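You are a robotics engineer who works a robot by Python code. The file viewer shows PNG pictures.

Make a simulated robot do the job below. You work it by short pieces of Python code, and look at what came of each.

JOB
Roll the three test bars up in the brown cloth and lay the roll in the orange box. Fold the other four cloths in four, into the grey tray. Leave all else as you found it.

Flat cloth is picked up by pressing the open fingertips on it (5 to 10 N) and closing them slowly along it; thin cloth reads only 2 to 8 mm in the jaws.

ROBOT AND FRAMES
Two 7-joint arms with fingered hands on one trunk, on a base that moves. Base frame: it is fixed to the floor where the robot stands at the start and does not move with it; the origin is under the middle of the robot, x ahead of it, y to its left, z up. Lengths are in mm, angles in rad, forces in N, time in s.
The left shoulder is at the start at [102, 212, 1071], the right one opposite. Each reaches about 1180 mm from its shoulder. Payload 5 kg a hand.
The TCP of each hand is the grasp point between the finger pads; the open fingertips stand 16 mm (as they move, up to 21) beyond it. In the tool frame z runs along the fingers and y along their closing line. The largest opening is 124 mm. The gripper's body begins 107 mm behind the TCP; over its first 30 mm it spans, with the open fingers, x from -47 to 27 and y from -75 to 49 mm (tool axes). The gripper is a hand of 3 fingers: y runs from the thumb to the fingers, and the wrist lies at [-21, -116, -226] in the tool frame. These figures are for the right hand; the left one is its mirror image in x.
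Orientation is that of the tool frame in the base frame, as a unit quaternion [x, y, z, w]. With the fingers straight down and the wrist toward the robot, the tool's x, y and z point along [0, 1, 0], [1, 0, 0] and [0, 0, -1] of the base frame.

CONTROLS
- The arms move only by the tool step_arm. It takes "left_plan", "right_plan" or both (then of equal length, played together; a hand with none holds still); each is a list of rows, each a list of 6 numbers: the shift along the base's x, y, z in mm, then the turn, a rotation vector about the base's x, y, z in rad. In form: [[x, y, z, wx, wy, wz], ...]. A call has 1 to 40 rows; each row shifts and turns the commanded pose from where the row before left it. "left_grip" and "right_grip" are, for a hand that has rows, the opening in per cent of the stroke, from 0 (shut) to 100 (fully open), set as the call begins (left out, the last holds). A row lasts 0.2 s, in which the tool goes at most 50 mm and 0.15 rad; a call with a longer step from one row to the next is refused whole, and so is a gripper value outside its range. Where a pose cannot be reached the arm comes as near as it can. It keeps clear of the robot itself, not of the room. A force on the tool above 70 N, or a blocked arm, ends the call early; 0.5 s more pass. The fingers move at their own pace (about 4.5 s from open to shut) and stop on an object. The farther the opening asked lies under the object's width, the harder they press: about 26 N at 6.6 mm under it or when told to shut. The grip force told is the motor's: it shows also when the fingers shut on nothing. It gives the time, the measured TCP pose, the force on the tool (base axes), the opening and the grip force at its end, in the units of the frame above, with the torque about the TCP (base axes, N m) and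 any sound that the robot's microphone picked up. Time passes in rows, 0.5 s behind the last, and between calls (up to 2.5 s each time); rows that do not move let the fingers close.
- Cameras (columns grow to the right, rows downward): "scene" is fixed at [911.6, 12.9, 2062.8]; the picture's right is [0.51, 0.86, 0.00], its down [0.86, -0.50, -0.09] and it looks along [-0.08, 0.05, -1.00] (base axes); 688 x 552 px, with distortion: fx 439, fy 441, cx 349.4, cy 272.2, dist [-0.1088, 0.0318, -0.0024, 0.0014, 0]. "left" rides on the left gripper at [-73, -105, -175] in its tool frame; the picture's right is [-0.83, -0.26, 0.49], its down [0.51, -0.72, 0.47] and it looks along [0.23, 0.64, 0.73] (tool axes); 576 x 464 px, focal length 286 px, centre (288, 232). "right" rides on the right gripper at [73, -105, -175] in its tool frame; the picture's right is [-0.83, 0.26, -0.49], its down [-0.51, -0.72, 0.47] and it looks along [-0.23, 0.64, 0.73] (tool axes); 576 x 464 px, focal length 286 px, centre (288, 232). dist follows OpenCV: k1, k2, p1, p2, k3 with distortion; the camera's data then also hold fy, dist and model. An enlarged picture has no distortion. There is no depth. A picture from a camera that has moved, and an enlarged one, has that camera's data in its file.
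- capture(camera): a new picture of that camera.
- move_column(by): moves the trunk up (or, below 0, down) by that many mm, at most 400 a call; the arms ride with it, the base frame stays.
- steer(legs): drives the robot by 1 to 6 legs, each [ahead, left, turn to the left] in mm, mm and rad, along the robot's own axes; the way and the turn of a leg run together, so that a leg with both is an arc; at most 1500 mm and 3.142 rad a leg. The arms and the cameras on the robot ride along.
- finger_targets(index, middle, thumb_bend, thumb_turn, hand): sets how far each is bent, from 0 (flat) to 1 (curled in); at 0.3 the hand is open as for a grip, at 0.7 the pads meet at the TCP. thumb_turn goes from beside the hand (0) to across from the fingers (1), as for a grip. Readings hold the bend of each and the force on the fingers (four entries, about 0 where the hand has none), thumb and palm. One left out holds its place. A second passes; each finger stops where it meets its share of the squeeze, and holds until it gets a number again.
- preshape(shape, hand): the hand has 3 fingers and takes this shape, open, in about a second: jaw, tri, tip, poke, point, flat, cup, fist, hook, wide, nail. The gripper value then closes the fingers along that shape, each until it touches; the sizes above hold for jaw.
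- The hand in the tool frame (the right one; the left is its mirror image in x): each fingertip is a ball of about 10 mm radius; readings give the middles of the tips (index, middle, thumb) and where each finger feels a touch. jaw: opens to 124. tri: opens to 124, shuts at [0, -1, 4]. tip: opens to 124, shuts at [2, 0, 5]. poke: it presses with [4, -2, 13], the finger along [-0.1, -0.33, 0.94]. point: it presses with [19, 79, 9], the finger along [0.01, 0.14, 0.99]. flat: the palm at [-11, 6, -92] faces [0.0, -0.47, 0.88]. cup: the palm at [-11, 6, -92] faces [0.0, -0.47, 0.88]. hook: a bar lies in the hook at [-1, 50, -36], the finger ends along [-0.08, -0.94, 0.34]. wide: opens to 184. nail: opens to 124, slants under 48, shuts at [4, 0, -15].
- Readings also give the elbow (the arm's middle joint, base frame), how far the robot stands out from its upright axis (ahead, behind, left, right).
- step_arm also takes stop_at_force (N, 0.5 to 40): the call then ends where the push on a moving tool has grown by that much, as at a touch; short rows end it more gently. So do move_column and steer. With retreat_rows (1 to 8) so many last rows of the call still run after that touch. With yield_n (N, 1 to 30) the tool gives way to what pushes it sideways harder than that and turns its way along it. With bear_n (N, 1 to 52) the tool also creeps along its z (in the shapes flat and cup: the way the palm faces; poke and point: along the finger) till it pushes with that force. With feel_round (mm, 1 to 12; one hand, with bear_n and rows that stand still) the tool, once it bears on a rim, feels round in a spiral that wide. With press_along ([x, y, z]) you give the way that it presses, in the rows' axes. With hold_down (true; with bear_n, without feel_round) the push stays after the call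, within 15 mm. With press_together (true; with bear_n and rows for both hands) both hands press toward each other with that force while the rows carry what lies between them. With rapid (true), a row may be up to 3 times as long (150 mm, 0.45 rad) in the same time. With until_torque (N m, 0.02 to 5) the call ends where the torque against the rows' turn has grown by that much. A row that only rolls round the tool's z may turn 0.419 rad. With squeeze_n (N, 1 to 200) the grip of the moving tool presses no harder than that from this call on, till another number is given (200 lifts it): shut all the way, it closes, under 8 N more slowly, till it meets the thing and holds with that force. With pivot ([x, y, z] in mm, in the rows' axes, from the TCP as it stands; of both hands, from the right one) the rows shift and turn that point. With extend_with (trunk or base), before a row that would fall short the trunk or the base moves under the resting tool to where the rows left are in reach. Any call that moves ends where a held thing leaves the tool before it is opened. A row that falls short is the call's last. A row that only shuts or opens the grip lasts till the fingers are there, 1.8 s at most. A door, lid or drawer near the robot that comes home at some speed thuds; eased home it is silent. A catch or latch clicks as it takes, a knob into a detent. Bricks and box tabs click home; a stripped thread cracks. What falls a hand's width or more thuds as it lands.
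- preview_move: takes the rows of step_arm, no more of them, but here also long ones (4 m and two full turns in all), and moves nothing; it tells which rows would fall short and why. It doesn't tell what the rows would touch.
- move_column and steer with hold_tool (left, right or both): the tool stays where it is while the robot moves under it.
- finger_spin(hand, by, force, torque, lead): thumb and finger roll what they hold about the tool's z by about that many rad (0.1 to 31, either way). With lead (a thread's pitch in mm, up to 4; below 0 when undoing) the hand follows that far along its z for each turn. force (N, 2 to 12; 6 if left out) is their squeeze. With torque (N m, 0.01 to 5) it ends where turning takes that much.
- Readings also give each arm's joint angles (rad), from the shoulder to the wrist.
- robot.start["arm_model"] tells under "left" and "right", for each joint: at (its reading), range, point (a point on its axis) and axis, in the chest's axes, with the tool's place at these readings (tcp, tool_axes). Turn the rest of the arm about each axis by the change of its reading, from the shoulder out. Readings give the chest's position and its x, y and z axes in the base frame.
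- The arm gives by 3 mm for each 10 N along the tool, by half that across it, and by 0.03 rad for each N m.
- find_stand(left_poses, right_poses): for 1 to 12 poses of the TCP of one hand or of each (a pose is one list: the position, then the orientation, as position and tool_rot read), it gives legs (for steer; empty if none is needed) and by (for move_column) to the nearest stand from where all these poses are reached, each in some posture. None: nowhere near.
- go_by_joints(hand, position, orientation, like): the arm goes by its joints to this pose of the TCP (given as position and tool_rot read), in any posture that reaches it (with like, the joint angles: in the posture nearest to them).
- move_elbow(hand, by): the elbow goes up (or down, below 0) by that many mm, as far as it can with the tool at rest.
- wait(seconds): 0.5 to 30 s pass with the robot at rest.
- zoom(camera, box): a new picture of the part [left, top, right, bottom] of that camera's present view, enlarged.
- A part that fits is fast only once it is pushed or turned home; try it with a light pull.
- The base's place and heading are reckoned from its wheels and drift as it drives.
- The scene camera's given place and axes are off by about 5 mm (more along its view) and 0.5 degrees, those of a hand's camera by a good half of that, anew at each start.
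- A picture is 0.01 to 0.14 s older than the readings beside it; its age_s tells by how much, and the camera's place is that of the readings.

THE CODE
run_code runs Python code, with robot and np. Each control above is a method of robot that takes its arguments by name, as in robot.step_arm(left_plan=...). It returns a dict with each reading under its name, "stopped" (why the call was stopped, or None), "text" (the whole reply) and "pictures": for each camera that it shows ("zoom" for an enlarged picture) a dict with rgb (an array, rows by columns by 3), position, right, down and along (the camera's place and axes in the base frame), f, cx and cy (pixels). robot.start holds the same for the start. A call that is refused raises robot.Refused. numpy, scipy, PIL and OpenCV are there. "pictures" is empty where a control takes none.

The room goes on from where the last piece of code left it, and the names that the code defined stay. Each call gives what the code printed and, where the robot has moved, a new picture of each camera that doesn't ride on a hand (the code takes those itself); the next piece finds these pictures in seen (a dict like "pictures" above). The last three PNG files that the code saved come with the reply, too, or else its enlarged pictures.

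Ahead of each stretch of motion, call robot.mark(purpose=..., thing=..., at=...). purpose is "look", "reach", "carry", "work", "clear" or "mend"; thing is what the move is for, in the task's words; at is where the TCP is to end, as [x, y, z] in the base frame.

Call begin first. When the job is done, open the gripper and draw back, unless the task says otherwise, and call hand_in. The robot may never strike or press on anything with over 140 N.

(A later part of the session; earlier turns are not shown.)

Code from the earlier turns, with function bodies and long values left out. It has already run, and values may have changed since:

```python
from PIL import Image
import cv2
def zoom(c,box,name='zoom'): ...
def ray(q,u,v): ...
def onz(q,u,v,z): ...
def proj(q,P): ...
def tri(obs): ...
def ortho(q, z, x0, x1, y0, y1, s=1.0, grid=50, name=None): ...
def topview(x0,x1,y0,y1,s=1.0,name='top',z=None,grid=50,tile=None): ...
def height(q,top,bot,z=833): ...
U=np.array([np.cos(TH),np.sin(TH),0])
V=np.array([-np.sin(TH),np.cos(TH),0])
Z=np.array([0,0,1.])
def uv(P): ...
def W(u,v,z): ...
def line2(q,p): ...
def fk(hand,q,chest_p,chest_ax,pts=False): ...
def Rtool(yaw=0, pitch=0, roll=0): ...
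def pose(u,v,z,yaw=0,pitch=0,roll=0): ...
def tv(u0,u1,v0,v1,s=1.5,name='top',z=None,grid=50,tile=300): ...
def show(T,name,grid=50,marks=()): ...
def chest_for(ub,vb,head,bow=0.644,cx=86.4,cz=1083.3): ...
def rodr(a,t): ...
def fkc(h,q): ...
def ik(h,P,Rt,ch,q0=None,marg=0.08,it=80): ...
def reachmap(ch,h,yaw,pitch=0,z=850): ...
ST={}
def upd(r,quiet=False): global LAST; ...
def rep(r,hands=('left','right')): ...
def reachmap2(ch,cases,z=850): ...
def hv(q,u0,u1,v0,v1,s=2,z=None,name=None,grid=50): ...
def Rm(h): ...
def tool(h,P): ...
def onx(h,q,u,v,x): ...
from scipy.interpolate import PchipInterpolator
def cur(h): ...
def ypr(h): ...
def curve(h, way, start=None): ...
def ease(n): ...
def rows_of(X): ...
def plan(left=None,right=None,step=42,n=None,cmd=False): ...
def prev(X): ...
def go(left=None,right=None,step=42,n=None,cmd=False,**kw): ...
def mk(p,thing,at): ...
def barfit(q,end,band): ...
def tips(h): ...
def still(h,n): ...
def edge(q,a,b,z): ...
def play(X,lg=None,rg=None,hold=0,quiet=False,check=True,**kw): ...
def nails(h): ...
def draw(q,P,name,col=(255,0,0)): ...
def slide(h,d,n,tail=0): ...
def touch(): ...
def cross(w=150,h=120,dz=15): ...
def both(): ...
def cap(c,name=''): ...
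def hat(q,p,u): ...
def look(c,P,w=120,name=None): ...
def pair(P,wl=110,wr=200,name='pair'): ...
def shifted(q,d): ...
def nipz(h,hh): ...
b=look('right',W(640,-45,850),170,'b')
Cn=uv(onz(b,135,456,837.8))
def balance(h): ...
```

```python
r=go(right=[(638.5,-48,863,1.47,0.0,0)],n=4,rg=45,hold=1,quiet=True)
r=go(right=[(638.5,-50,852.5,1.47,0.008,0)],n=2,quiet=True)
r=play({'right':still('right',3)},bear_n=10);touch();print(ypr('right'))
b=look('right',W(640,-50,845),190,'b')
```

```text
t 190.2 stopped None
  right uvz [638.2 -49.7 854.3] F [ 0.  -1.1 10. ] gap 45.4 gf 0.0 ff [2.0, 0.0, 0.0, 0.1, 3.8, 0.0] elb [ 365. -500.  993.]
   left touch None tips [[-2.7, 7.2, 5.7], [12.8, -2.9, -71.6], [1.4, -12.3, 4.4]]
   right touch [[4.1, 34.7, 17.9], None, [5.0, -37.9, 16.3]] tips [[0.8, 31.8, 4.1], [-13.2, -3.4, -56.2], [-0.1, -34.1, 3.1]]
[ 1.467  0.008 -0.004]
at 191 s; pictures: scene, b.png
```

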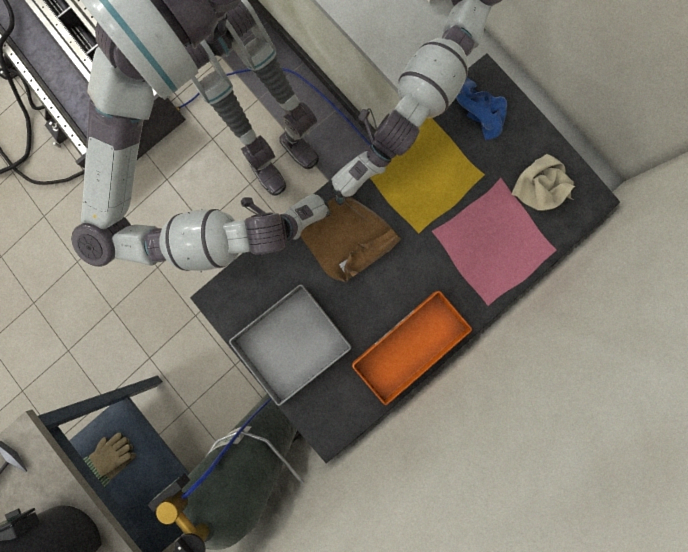

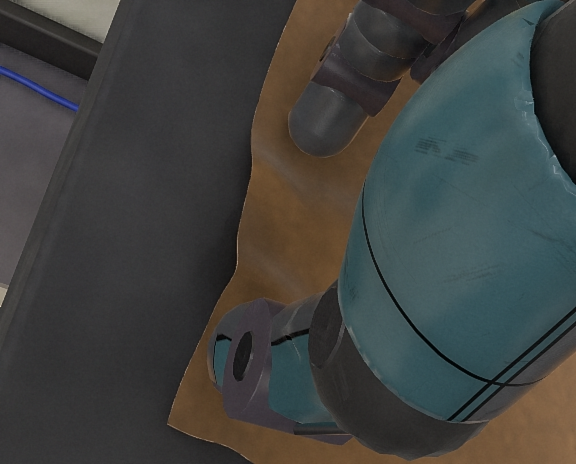

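```python
r=go(left=[(646,41,868,-1.49,0.25,0)],n=2,quiet=True)
r=play({'right':slide('right',[0.5,6,0,0,-0.006,0],10,5)},rg=0,bear_n=9,squeeze_n=7);touch()
b=look('right',W(640,-45,850),190,'b')
```

```text
t 199.9 stopped None
  right uvz [638.5 -44.4 854.9] F [-0.1 -2.5  9.1] gap 0.0 gf 7.0 ff [0.0, 0.1, 0.1, 0.0, 7.6, 0.0] elb [ 369. -495.  990.]
   left touch None tips [[-2.7, 7.2, 5.7], [12.8, -2.9, -71.6], [1.4, -12.3, 4.4]]
   right touch [None, None, [3.5, -17.1, 16.9]] tips [[4.4, 4.6, 4.5], [-12.7, -3.0, -70.7], [-1.4, -12.2, 4.1]]
at 200 s; pictures: scene, b.png
```

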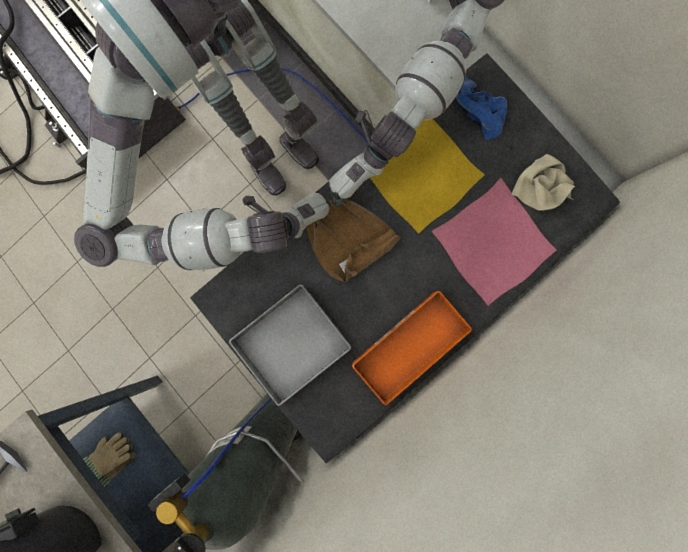

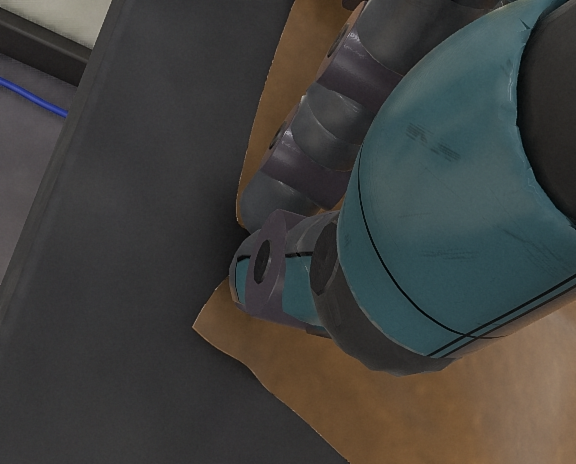

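```python
r=go(left=[(650,50,884,-1.49,0.25,0)],right=[(646,-45,884,1.47,0.05,0)],n=4);touch()
a=look('left',W(640,50,860),220);b=look('right',W(640,-45,860),220);Image.fromarray(np.hstack([a['rgb'],b['rgb']])).save('pair.png')
```

```text
t 204.4 stopped None
  left uvz [650.1  49.8 883.7] F [-0.2 -0.2 -0.4] gap 0.0 gf 7.3 ff [0.1, 0.0, 0.0, 0.0, 0.0, 0.1] elb [ 499.  632. 1076.]
  right uvz [646.  -44.3 880.2] F [ 0.1 -0.8 -0.1] gap 0.0 gf 7.4 ff [0.0, 0.0, 0.0, 0.0, 0.0, 0.1] elb [ 374. -498.  996.]
   left touch None tips [[-2.7, 7.2, 5.7], [12.8, -2.9, -71.6], [1.4, -12.3, 4.4]]
   right touch None tips [[4.4, 4.6, 4.5], [-12.7, -3.0, -70.7], [-1.4, -12.2, 4.1]]
at 205 s; pictures: scene, pair.png
```

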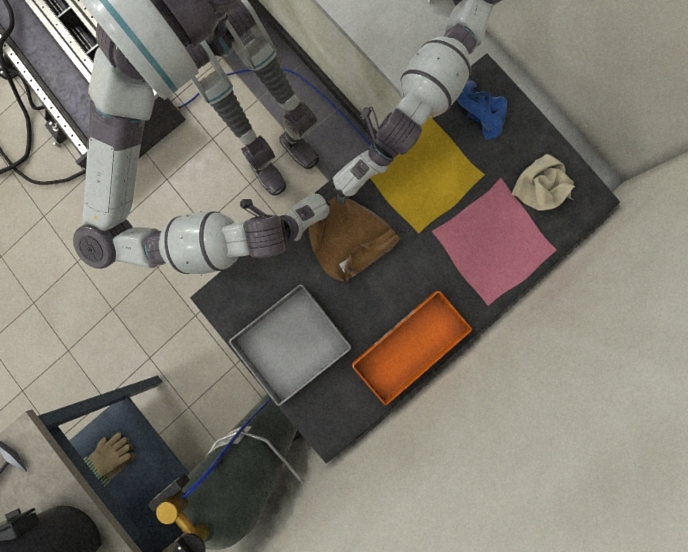

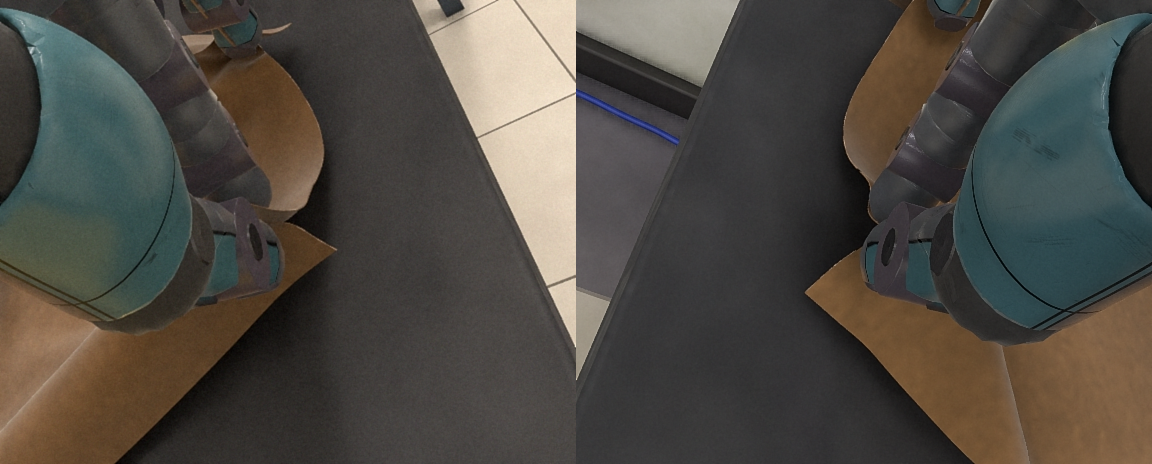

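```python
def N(h,u,v,hh,*o): return (u,v,nipz(h,hh),*o)
mk('work','brown cloth',(912,-66,875))
Lw=[N('left',685,58,88,-1.52,0.2,0),N('left',745,57,132,-1.57,0.15,-0.05),N('left',810,54,146,-1.62,0.15,-0.15),N('left',872,50,120,-1.68,0.15,-0.28),N('left',915,46,70,-1.72,0.15,-0.38),N('left',932,44,30,-1.75,0.15,-0.4)]
Rw=[N('right',678,-47,86,1.5,0.1,0),N('right',735,-49,126,1.5,0.15,0.05),N('right',795,-53,138,1.47,0.15,0.15),N('right',853,-58,114,1.44,0.15,0.28),N('right',895,-62,68,1.41,0.15,0.38),N('right',912,-64,30,1.39,0.15,0.4)]
r=go(left=Lw,right=Rw,step=30,lg=0,rg=0,squeeze_n=10);touch()
both();T=tv(730,1010,-150,150,3,'c',z=850,grid=25)
```

```text
t 208.9 stopped None
  left uvz [932.4  44.2 873.9] F [-0.4 -0.  -0.2] gap 0.0 gf 9.6 ff [0.1, 0.1, 0.1, 0.1, 0.0, 0.0] elb [ 668.  357. 1109.]
  right uvz [911.9 -63.4 871. ] F [-0.1 -0.6  0.4] gap 0.0 gf 2.6 ff [0.0, 0.0, 0.0, 0.1, 0.0, 0.0] elb [ 566. -346. 1011.]
   left touch None tips [[-5.1, 6.9, 6.1], [12.8, -2.9, -71.6], [-0.1, -11.9, 4.9]]
   right touch None tips [[3.5, 6.1, 5.0], [-13.1, -4.7, -64.7], [-1.7, -10.2, 2.9]]
at 209 s; pictures: scene, both.png, c.png
```

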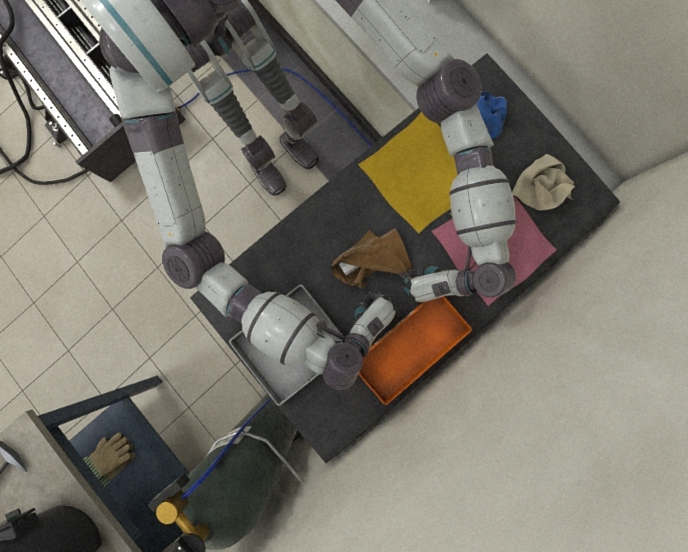

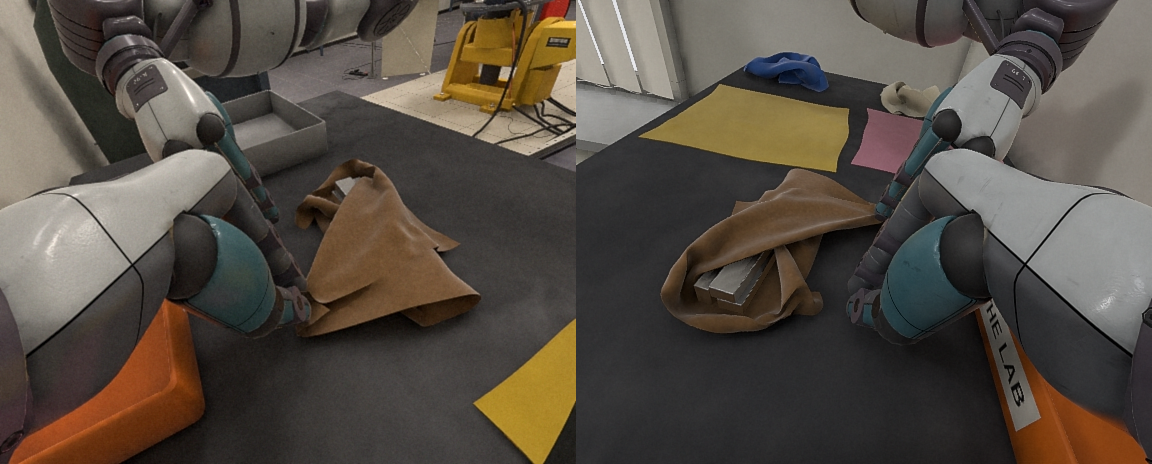

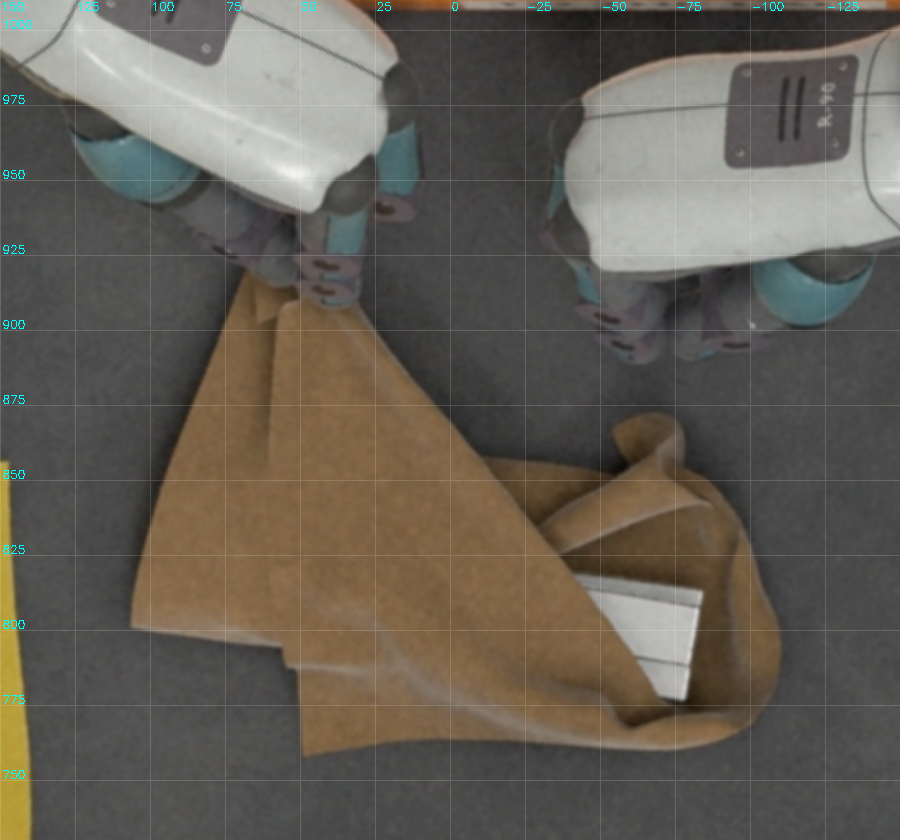

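```python
mk('mend','brown cloth',(776,15,895))
r=go(right=[(895,-62,915,1.42,0.1,0.3),(830,-20,935,1.5,0.03,0.1),(776,14,900,1.55,0,0)],rg=54,step=34)
b=look('right',W(785,10,845),300,'b');a=look('left',W(790,20,850),200,'a')
```

```text
t 211.0 stopped None
  right uvz [775.1  13.4 900.2] F [-0.1 -0.6  0.1] gap 54.3 gf 0.1 ff [0.0, 0.0, 0.0, 0.0, 0.0, 0.0] elb [ 502. -408.  993.]
at 211 s; pictures: scene, b.png, a.png
```

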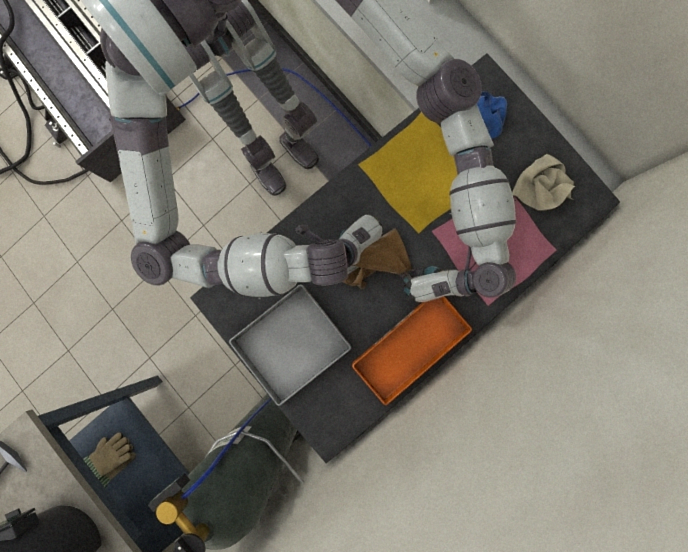

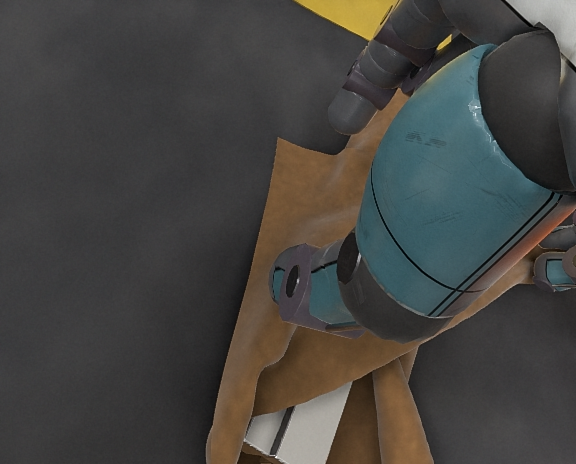

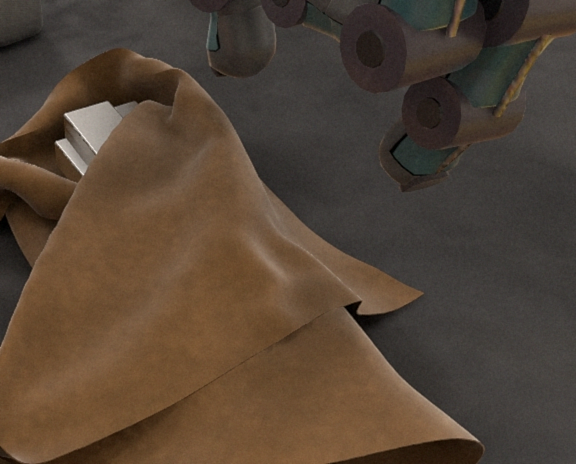

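```python
a2=shifted(a,[1.7,4.5,-2.8])
for pa,pb in [((424,293),(277,137)),((362,315),(335,154))]:
    P,e=tri([(a2,*pa),(b,*pb)]);print(uv(P),e)
def curve3(qa,A,qb,B):
    # for each pixel of A find the best match along polyline B
    B=np.array(B,float);t=np.linspace(0,len(B)-1,200);Bi=np.stack([np.interp(t,np.arange(len(B)),B[:,k]) for k in(0,1)],1)
    for p in A:
        R=[tri([(qa,*p),(qb,*q)]) for q in Bi];i=np.argmin([r[1][0] for r in R]);print(p,uv(R[i][0]).round(1),R[i][1])
curve3(a2,[(360,260),(310,228),(270,190)],b,[(277,137),(265,200),(247,285),(228,350),(207,440)])
print(uv(nails('right')))
```

```text
[766.529  58.989 833.685] [0.4, 0.4]
[796.61   61.193 842.977] [0.1, 0.1]
(360, 260) [770.2  36.3 832.8] [0.0, 0.0]
(310, 228) [772.7  15.8 834.2] [0.0, 0.0]
(270, 190) [773.6  -3.9 839.4] [0.1, 0.1]
[[776.43   50.997 883.345]
 [788.27    9.242 946.039]
 [773.78  -29.859 884.178]]
at 211 s; pictures: none, as the robot has not moved
```

```python
r=go(right=[(780,16,875,1.62,0,0),(780,16,853,1.62,0,0)],n=5,rg=51,quiet=True)
r=play({'right':still('right',2)},bear_n=9);touch()
r=play({'right':still('right',8)},rg=22,bear_n=9,squeeze_n=7);touch()
a,b=pair(W(780,16,852),130,190)
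```

```text
t 213.4 stopped None
  right uvz [780.7  16.5 854.1] F [-1.5  0.5  9.2] gap 50.5 gf 0.1 ff [4.6, 0.0, 0.0, 0.0, 0.0, 0.1] elb [ 497. -398.  978.]
   left touch None tips [[-5.1, 6.9, 6.1], [12.8, -2.9, -71.6], [-0.1, -11.9, 4.9]]
   right touch [[4.3, 38.0, 17.2], None, None] tips [[-0.2, 35.2, 4.1], [-12.5, -4.2, -55.5], [0.0, -35.7, 3.7]]
t 216.4 stopped None
  right uvz [781.1  16.6 853.9] F [ 0.8 -0.5  9.2] gap 14.9 gf 0.5 ff [5.7, 0.1, 0.0, 0.0, 0.0, 0.1] elb [ 497. -398.  978.]
   left touch None tips [[-5.1, 6.9, 6.1], [12.8, -2.9, -71.6], [-0.1, -11.9, 4.9]]
   right touch [[6.7, 15.5, 15.9], None, None] tips [[3.0, 13.7, 4.9], [-11.8, -3.9, -59.0], [-0.1, -17.6, 3.6]]
at 217 s; pictures: scene, pair.png
```

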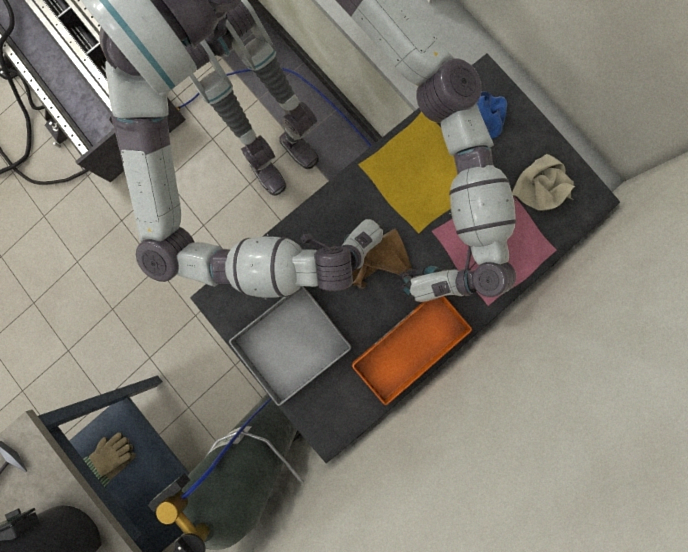

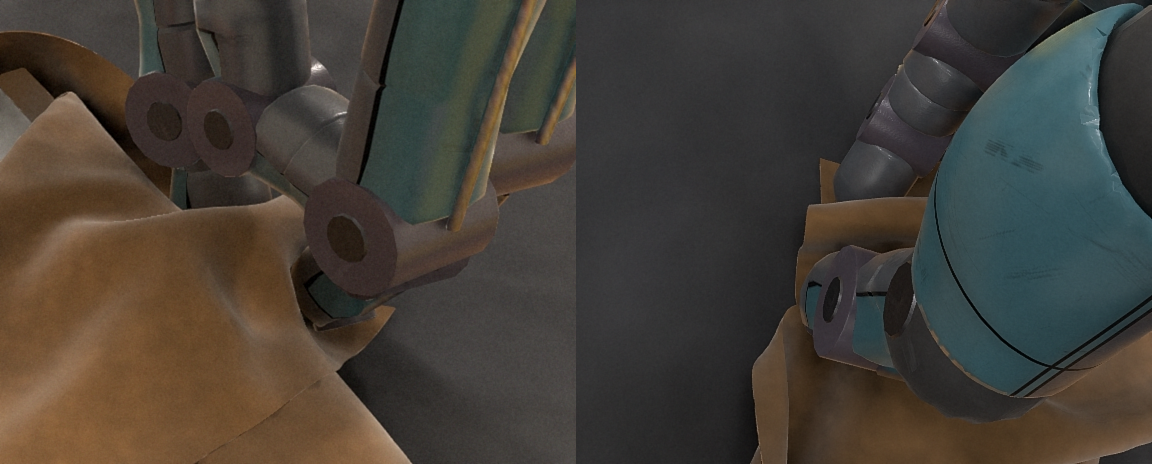

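```python
r=play({'right':still('right',6)},rg=0,bear_n=5,squeeze_n=8);touch()
mk('mend','brown cloth',(690,-75,910))
Lw=[N('left',905,48,85,-1.7,0.15,-0.35),N('left',860,55,128,-1.65,0.15,-0.25),N('left',795,66,142,-1.6,0.15,-0.1),N('left',730,74,118,-1.55,0.15,0),N('left',678,78,62,-1.52,0.15,0)]
Rw=[N('right',772,8,40,1.6,0.03,0),N('right',755,-15,62,1.57,0.06,0),N('right',735,-45,72,1.55,0.1,0),N('right',712,-68,68,1.52,0.1,0),N('right',695,-80,50,1.5,0.1,0)]
def sync(Lw,Rw,step=30):
    # both hands pass their k-th waypoints together
    K={h:np.array([np.r_[cur(h)[0],ypr(h)]]+[np.array(w,float) for w in ws]) for h,ws in(('left',Lw),('right',Rw))}
    def cost(A): return np.maximum(np.linalg.norm(np.diff(A[:,:3],axis=0),axis=1),np.linalg.norm(np.diff(A[:,3:],axis=0),axis=1)*333)
    t=np.r_[0,np.cumsum(np.maximum(cost(K['left']),cost(K['right']))+1e-3)];tt=np.linspace(0,t[-1],400)
    S={h:PchipInterpolator(t,K[h],axis=0)(tt) for h in K}
    c=np.r_[0,np.cumsum(np.maximum(cost(S['left']),cost(S['right']))+1e-6)]
    n=1
    while np.diff(ease(n)).max()*c[-1]>step:n+=1
    return {h:np.stack([np.interp(ease(n)*c[-1],c,S[h][:,k]) for k in range(6)],1) for h in K}
X=sync(Lw,Rw,28);print(np.linalg.norm(X['left'][:,:3]-X['right'][:,:3],axis=1).round())
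r=play(X);touch()
both();T=tv(640,920,-150,150,3,'c',z=855,grid=25)
```

```text
t 221.6 stopped None
  right uvz [780.8  15.7 853.1] F [ 0.3 -0.7  5.7] gap 8.4 gf 7.8 ff [2.6, 0.1, 0.0, 0.1, 0.0, 0.0] elb [ 497. -398.  978.]
   left touch None tips [[-5.1, 6.9, 6.1], [12.8, -2.9, -71.6], [-0.1, -11.9, 4.9]]
   right touch [[7.4, 9.7, 15.0], None, None] tips [[4.3, 7.3, 4.4], [-11.7, -2.7, -70.5], [1.4, -12.0, 1.4]]
[155. 154. 150. 147. 145. 144. 142. 143. 147. 149. 152. 154. 157. 159. 160.]
t 225.1 stopped None
  left uvz [678.7  77.2 905.5] F [-0.1 -1.7 -0.4] gap 0.0 gf 10.0 ff [0.1, 0.1, 0.0, 0.0, 0.0, 0.1] elb [ 515.  633. 1104.]
  right uvz [694.9 -79.5 888.8] F [-0.1  1.3  0. ] gap 7.6 gf 8.3 ff [0.0, 0.0, 0.0, 0.0, 0.1, 0.0] elb [ 382. -506. 1012.]
   left touch None tips [[-5.1, 6.9, 6.1], [12.8, -2.9, -71.6], [1.0, -12.1, 4.8]]
   right touch None tips [[4.3, 9.2, 4.4], [-11.7, -2.7, -70.5], [0.3, -10.8, 1.6]]
at 226 s; pictures: scene, both.png, c.png
```

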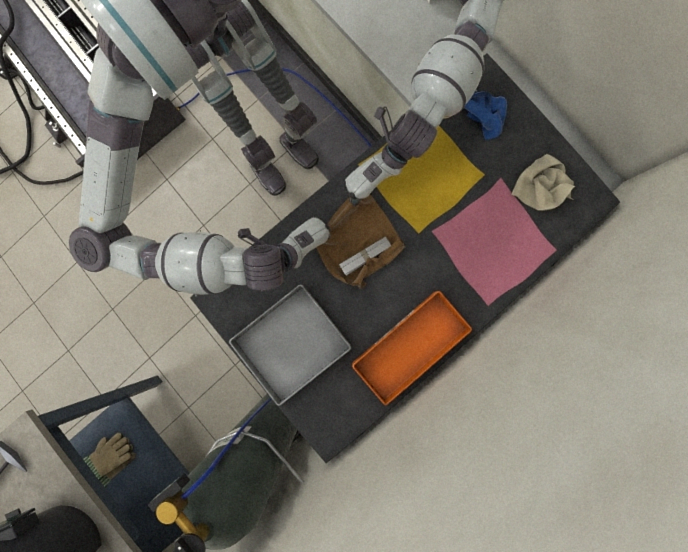

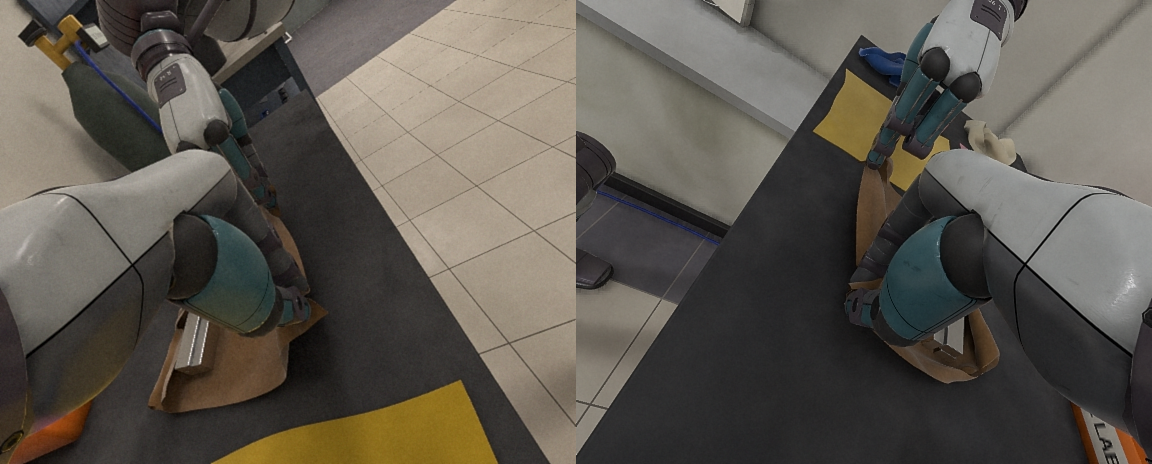

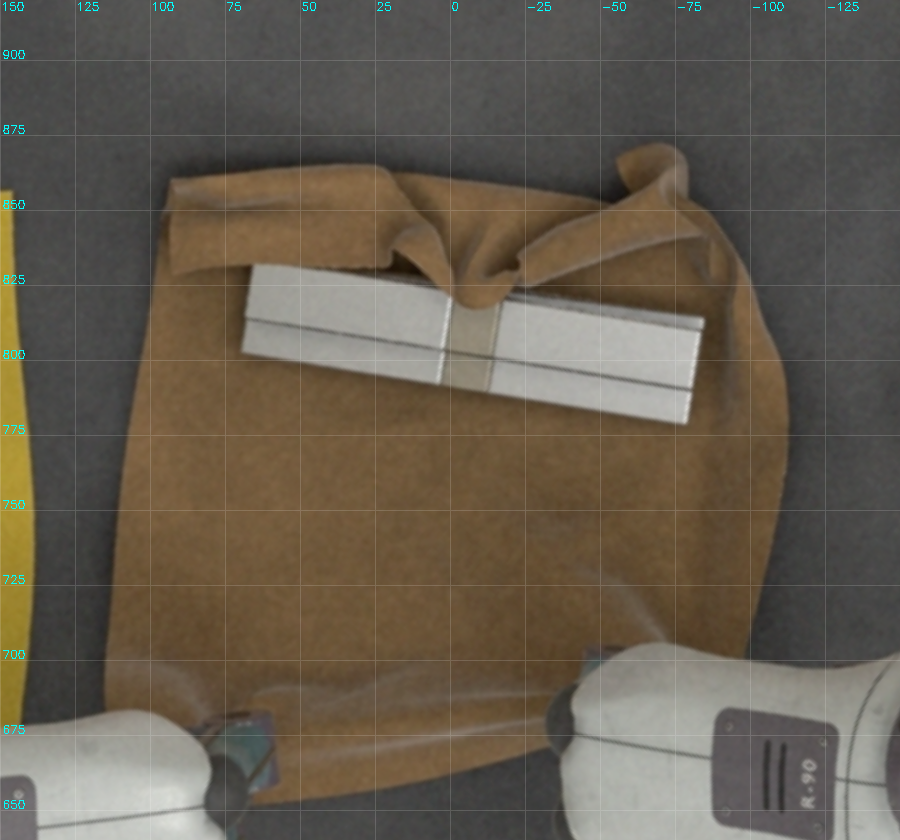

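```python
mk('mend','brown cloth',(668,-76,857))
X=sync([N('left',655,78,35,-1.52,0.08,0),N('left',643,78,15,-1.52,0.02,0)],[N('right',680,-78,32,1.5,0.05,0),N('right',670,-78,15,1.5,0.02,0)],20)
r=play(X,quiet=True)
r=play({'left':slide('left',[0,8,0],5),'right':slide('right',[0,-8,0],5)},lg=40,rg=40)
mk('mend','brown cloth',(865,-70,905))
X=sync([N('left',660,86,60,-1.52,0,0),N('left',780,84,75,-1.57,0,0),N('left',865,80,66,-1.6,0,0)],[N('right',685,-86,60,1.5,0,0),N('right',790,-84,75,1.5,0,0),N('right',865,-78,66,1.5,0,0)],40)
r=play(X,quiet=True)
both();a,b=pair(W(850,0,850),330,330)
```

```text
t 229.6 stopped None
  left uvz [642.9  86.7 858.6] F [-0.4 -0.3 -0.7] gap 39.2 gf 0.1 ff [0.0, 0.1, 0.0, 0.1, 0.1, 0.1] elb [ 517.  628. 1095.]
  right uvz [670.5 -86.5 856. ] F [-0.1 -0.4 -0.3] gap 40.2 gf 0.1 ff [0.0, 0.0, 0.1, 0.1, 0.1, 0.0] elb [ 368. -512. 1012.]
at 232 s; pictures: scene, both.png, pair.png
```

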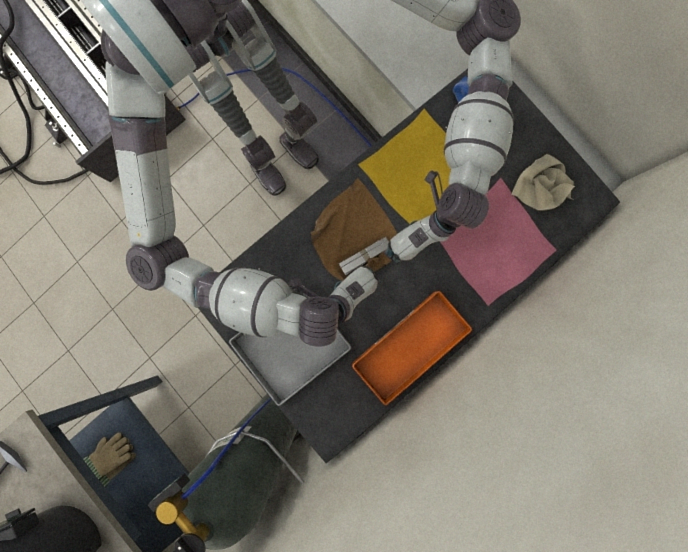

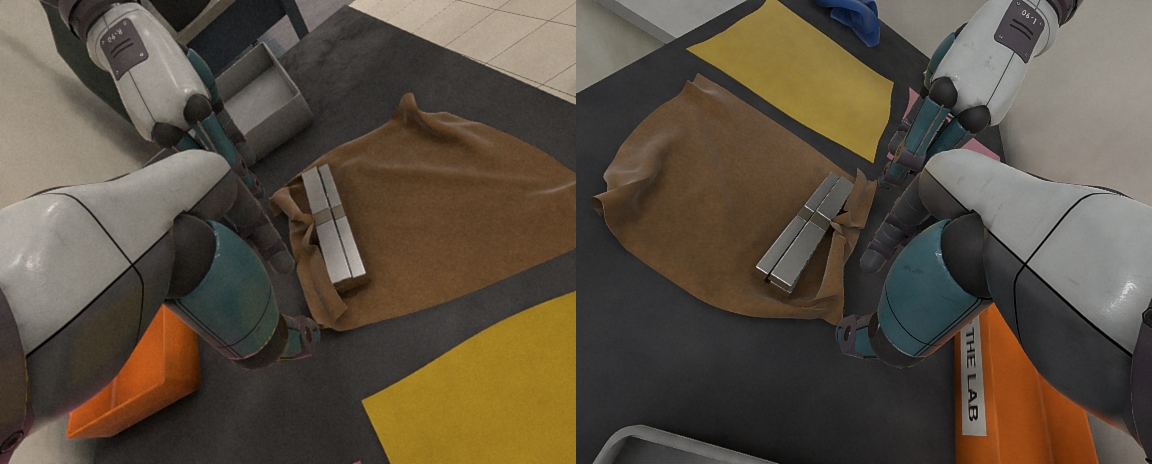

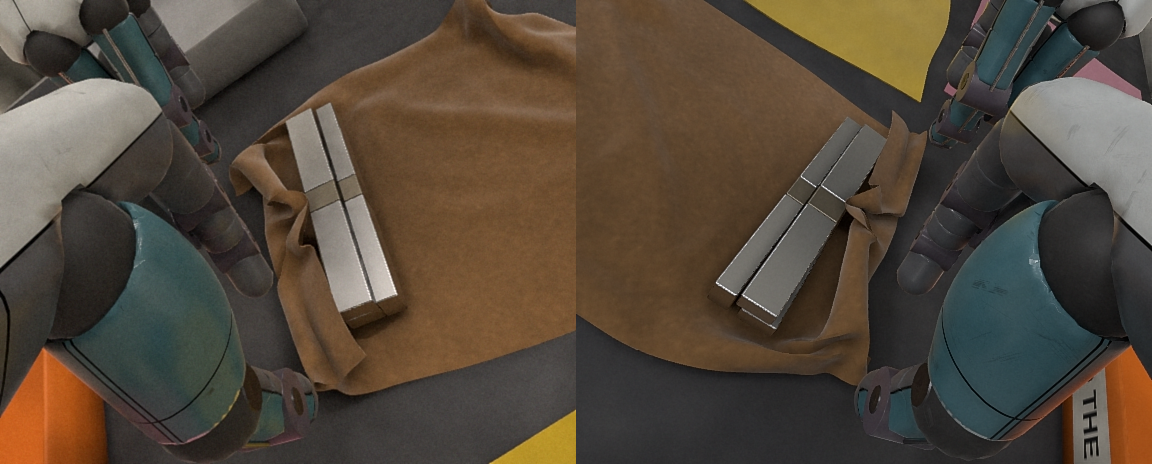

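```python
from scipy import ndimage as ndi
def sweep(qs,u0,u1,v0,v1,s=1.5,zs=None,win=4.0,name='hm',z0=837):
    zs=np.arange(z0-3,z0+50,1.0) if zs is None else zs
    H=int((u1-u0)*s);Wd=int((v1-v0)*s)
    A,B=np.meshgrid(u1-(np.arange(H)+.5)/s,v1-(np.arange(Wd)+.5)/s,indexing='ij')
    P0=A.reshape(-1,1)*U+B.reshape(-1,1)*V
    G=[np.log(cv2.GaussianBlur(q['rgb'].astype(np.float32).sum(2),(0,0),1.0)+20) for q in qs]
    C=[];cols=[]
    for z in zs:
        I=[];ok=np.ones((H,Wd),bool)
        for q,g in zip(qs,G):
            m=proj(q,P0+z*Z).reshape(H,Wd,2).astype(np.float32)
            w=cv2.remap(g,m[...,0],m[...,1],cv2.INTER_LINEAR,borderMode=cv2.BORDER_REPLICATE)
            w=w-cv2.GaussianBlur(w,(0,0),4*s);w=w/np.sqrt(cv2.GaussianBlur(w*w,(0,0),win*s)+1e-5);I.append(w)
        c=np.mean([cv2.GaussianBlur(I[i]*I[j],(0,0),win*s) for i in range(len(I)) for j in range(i)],0);C.append(c)
    C=ndi.gaussian_filter1d(np.array(C),1,axis=0);k=C.argmax(0);Zm=zs[k];conf=C.max(0)
    m=proj(qs[0],P0+Zm.reshape(-1,1)*Z).reshape(H,Wd,2).astype(np.float32);rgb=cv2.remap(qs[0]['rgb'],m[...,0],m[...,1],cv2.INTER_LINEAR)
    hm=cv2.applyColorMap(np.clip((Zm-z0)/45*255,0,255).astype(np.uint8),cv2.COLORMAP_TURBO)[...,::-1].copy();hm[conf<0.25]//=4
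    show(dict(rgb=hm,u0=u0,u1=u1,v0=v0,v1=v1,s=s),name,25)
    return dict(Z=Zm,conf=conf,rgb=rgb,u0=u0,u1=u1,v0=v0,v1=v1,s=s)
# align left camera on the bars' band
for pa,pb in [((343,200),(815-576,184)),((311,213),(845-576,203))]:
    print(uv(onz(a,*pa,860.2)),uv(onz(b,*pb,857.4)))
```

```text
[810.987   8.029 860.2  ] [810.231   9.37  857.4  ]
[830.727   3.54  860.2  ] [830.6   7.3 857.4]
at 232 s; pictures: none, as the robot has not moved
```

```python
a=zoom('left',[255,150,455,345],None);b=zoom('right',[150,150,320,335],None)
a2=shifted(a,[-0.5,2.5,-2.8])
HM=sweep([a2,b],770,900,-120,125,s=2,win=3)
im=np.array(Image.open('hm.png'));show(HM,'hr',25);im2=np.array(Image.open('hr.png'))
Image.fromarray(np.vstack([im,im2])).resize((980,1040)).save('hm.png')
Image.fromarray(np.hstack([a['rgb'],b['rgb']])).save('pair.png')
```

```text
at 232 s; pictures: hr.png, hm.png, pair.png
```

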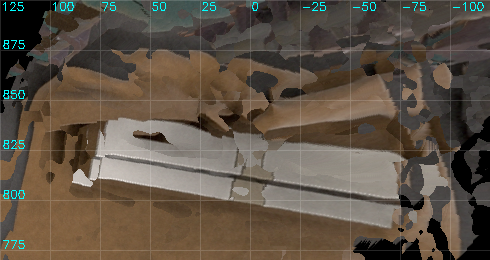

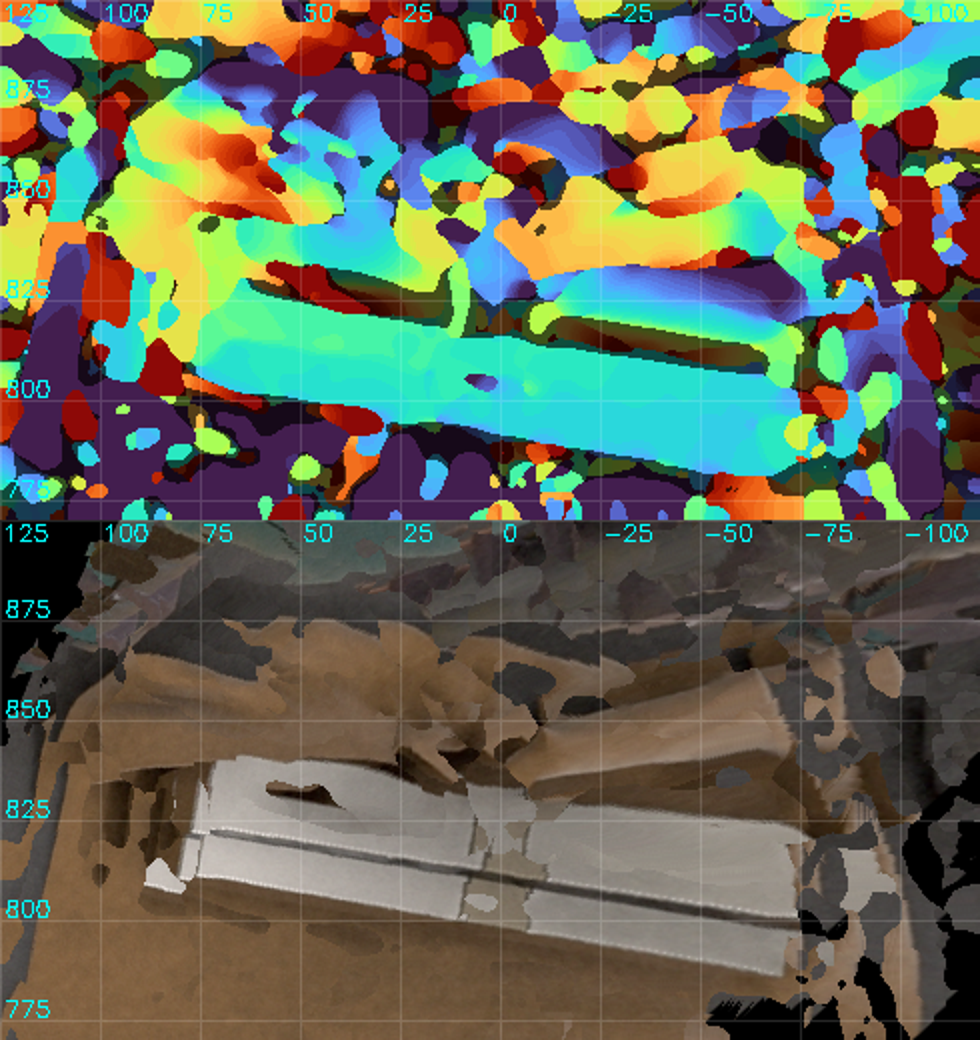

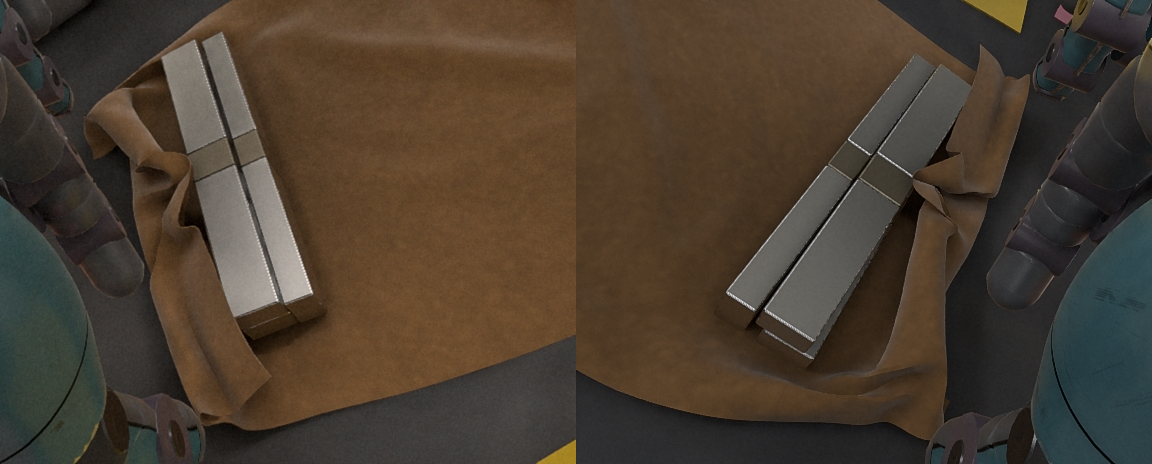

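```python
mk('reach','brown cloth',(853,-58,854))
X=sync([(855,78,885,-1.6,0,0),(855,77,857,-1.6,0,0)],[(853,-60,882,1.72,0,0),(853,-58,854.5,1.72,0,0)],16)
r=play(X,lg=42,rg=44,quiet=True)
r=play({h:still(h,2) for h in('left','right')},bear_n=7);touch()
r=play({h:still(h,8) for h in('left','right')},lg=20,rg=20,bear_n=7,squeeze_n=7);touch()
a=look('left',W(853,75,852),190);b=look('right',W(853,-58,852),190);Image.fromarray(np.hstack([a['rgb'],b['rgb']])).save('pair.png')
```

```text
t 235.2 stopped None
  left uvz [855.1  76.9 854.9] F [0.5 0.3 7.7] gap 42.4 gf 0.1 ff [1.2, 0.0, 0.0, 0.1, 5.0, 0.0] elb [ 597.  533. 1097.]
  right uvz [853.6 -57.7 854.1] F [ 1.1 -0.7  5.9] gap 42.9 gf 0.1 ff [0.1, 0.1, 0.0, 0.1, 0.0, 0.0] elb [ 518. -394.  998.]
   left touch [[-5.0, 33.6, 17.1], None, [-5.0, -37.7, 16.1]] tips [[-1.5, 30.4, 4.5], [13.5, -3.5, -57.8], [-0.5, -31.5, 3.8]]
   right touch None tips [[0.8, 30.6, 5.2], [-12.3, -3.6, -56.0], [0.4, -33.3, 3.6]]
t 238.1 stopped None
  left uvz [855.4  76.2 854.5] F [ 0.8 -0.6  8.7] gap 16.2 gf 0.6 ff [4.9, 0.0, 0.0, 0.0, 0.8, 0.1] elb [ 597.  533. 1095.]
  right uvz [853.3 -57.4 853.6] F [-0.2  0.1  7.1] gap 15.4 gf 0.2 ff [0.0, 0.1, 0.1, 0.0, 3.6, 0.1] elb [ 518. -394.  997.]
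   left touch [[-6.8, 17.8, 15.9], None, [-5.2, -20.0, 15.9]] tips [[-3.1, 14.3, 5.9], [12.4, -4.6, -62.8], [0.2, -16.0, 3.1]]
   right touch [None, None, [4.6, -22.8, 17.0]] tips [[2.7, 15.5, 3.5], [-12.1, -3.3, -59.9], [0.3, -18.0, 4.2]]
at 238 s; pictures: scene, pair.png
```

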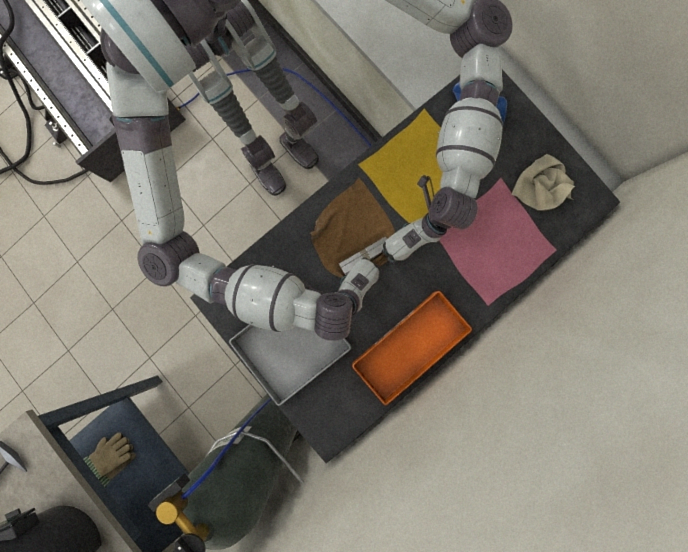

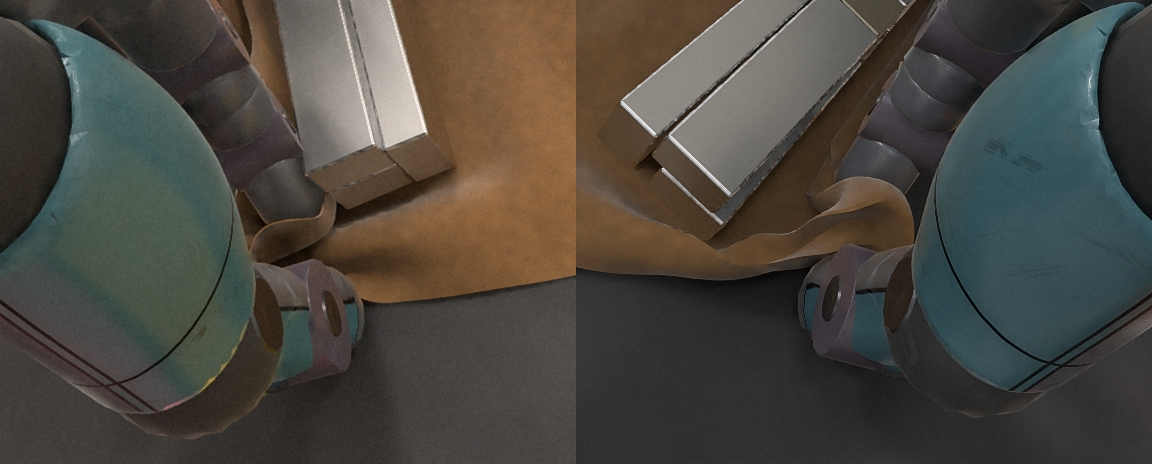

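```python
r=play({h:still(h,6) for h in('left','right')},lg=0,rg=0,bear_n=4,squeeze_n=9);touch()
mk('work','brown cloth',(835,-62,890))
X=sync([N('left',852,77,35,-1.6,0,0.05),N('left',840,78,52,-1.6,0,0.15)],[N('right',848,-59,33,1.68,0,-0.05),N('right',832,-63,48,1.62,0,-0.15)],14)
r=play(X,hold=2);touch()
both();a,b=pair(W(835,8,860),330,330)
```

```text
t 240.1 stopped None
  left uvz [855.4  75.2 854.6] F [ 0.8 -4.   4.6] gap 8.4 gf 9.0 ff [1.9, 0.1, 0.0, 0.0, 0.1, 0.0] elb [ 597.  533. 1095.]
  right uvz [853.3 -56.7 853.6] F [-0.8  2.7  4.2] gap 7.0 gf 9.2 ff [0.6, 0.0, 0.1, 0.0, 0.0, 0.0] elb [ 518. -394.  997.]
   left touch [[-6.9, 13.4, 15.9], None, None] tips [[-2.8, 12.3, 5.4], [12.8, -3.4, -70.4], [-0.9, -8.9, 1.2]]
   right touch [[6.4, 11.9, 15.9], None, None] tips [[3.4, 10.5, 4.9], [-12.7, -3.1, -70.8], [0.4, -9.9, 2.7]]
t 242.5 stopped None
  left uvz [840.1  79.2 892.9] F [-0.3 -1.9 -0.8] gap 3.0 gf 7.9 ff [0.0, 0.1, 0.0, 0.1, 0.0, 0.0] elb [ 585.  562. 1112.]
  right uvz [832.2 -63.8 887.7] F [ 0.1  1.5 -0.9] gap 7.3 gf 8.7 ff [0.1, 0.1, 0.0, 0.0, 0.0, 0.0] elb [ 481. -433.  999.]
   left touch None tips [[-2.7, 11.2, 4.4], [12.8, -3.4, -70.4], [0.2, -8.3, 2.9]]
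   right touch None tips [[2.6, 9.9, 4.3], [-12.7, -3.1, -70.8], [0.4, -9.9, 2.7]]
at 243 s; pictures: scene, both.png, pair.png
```

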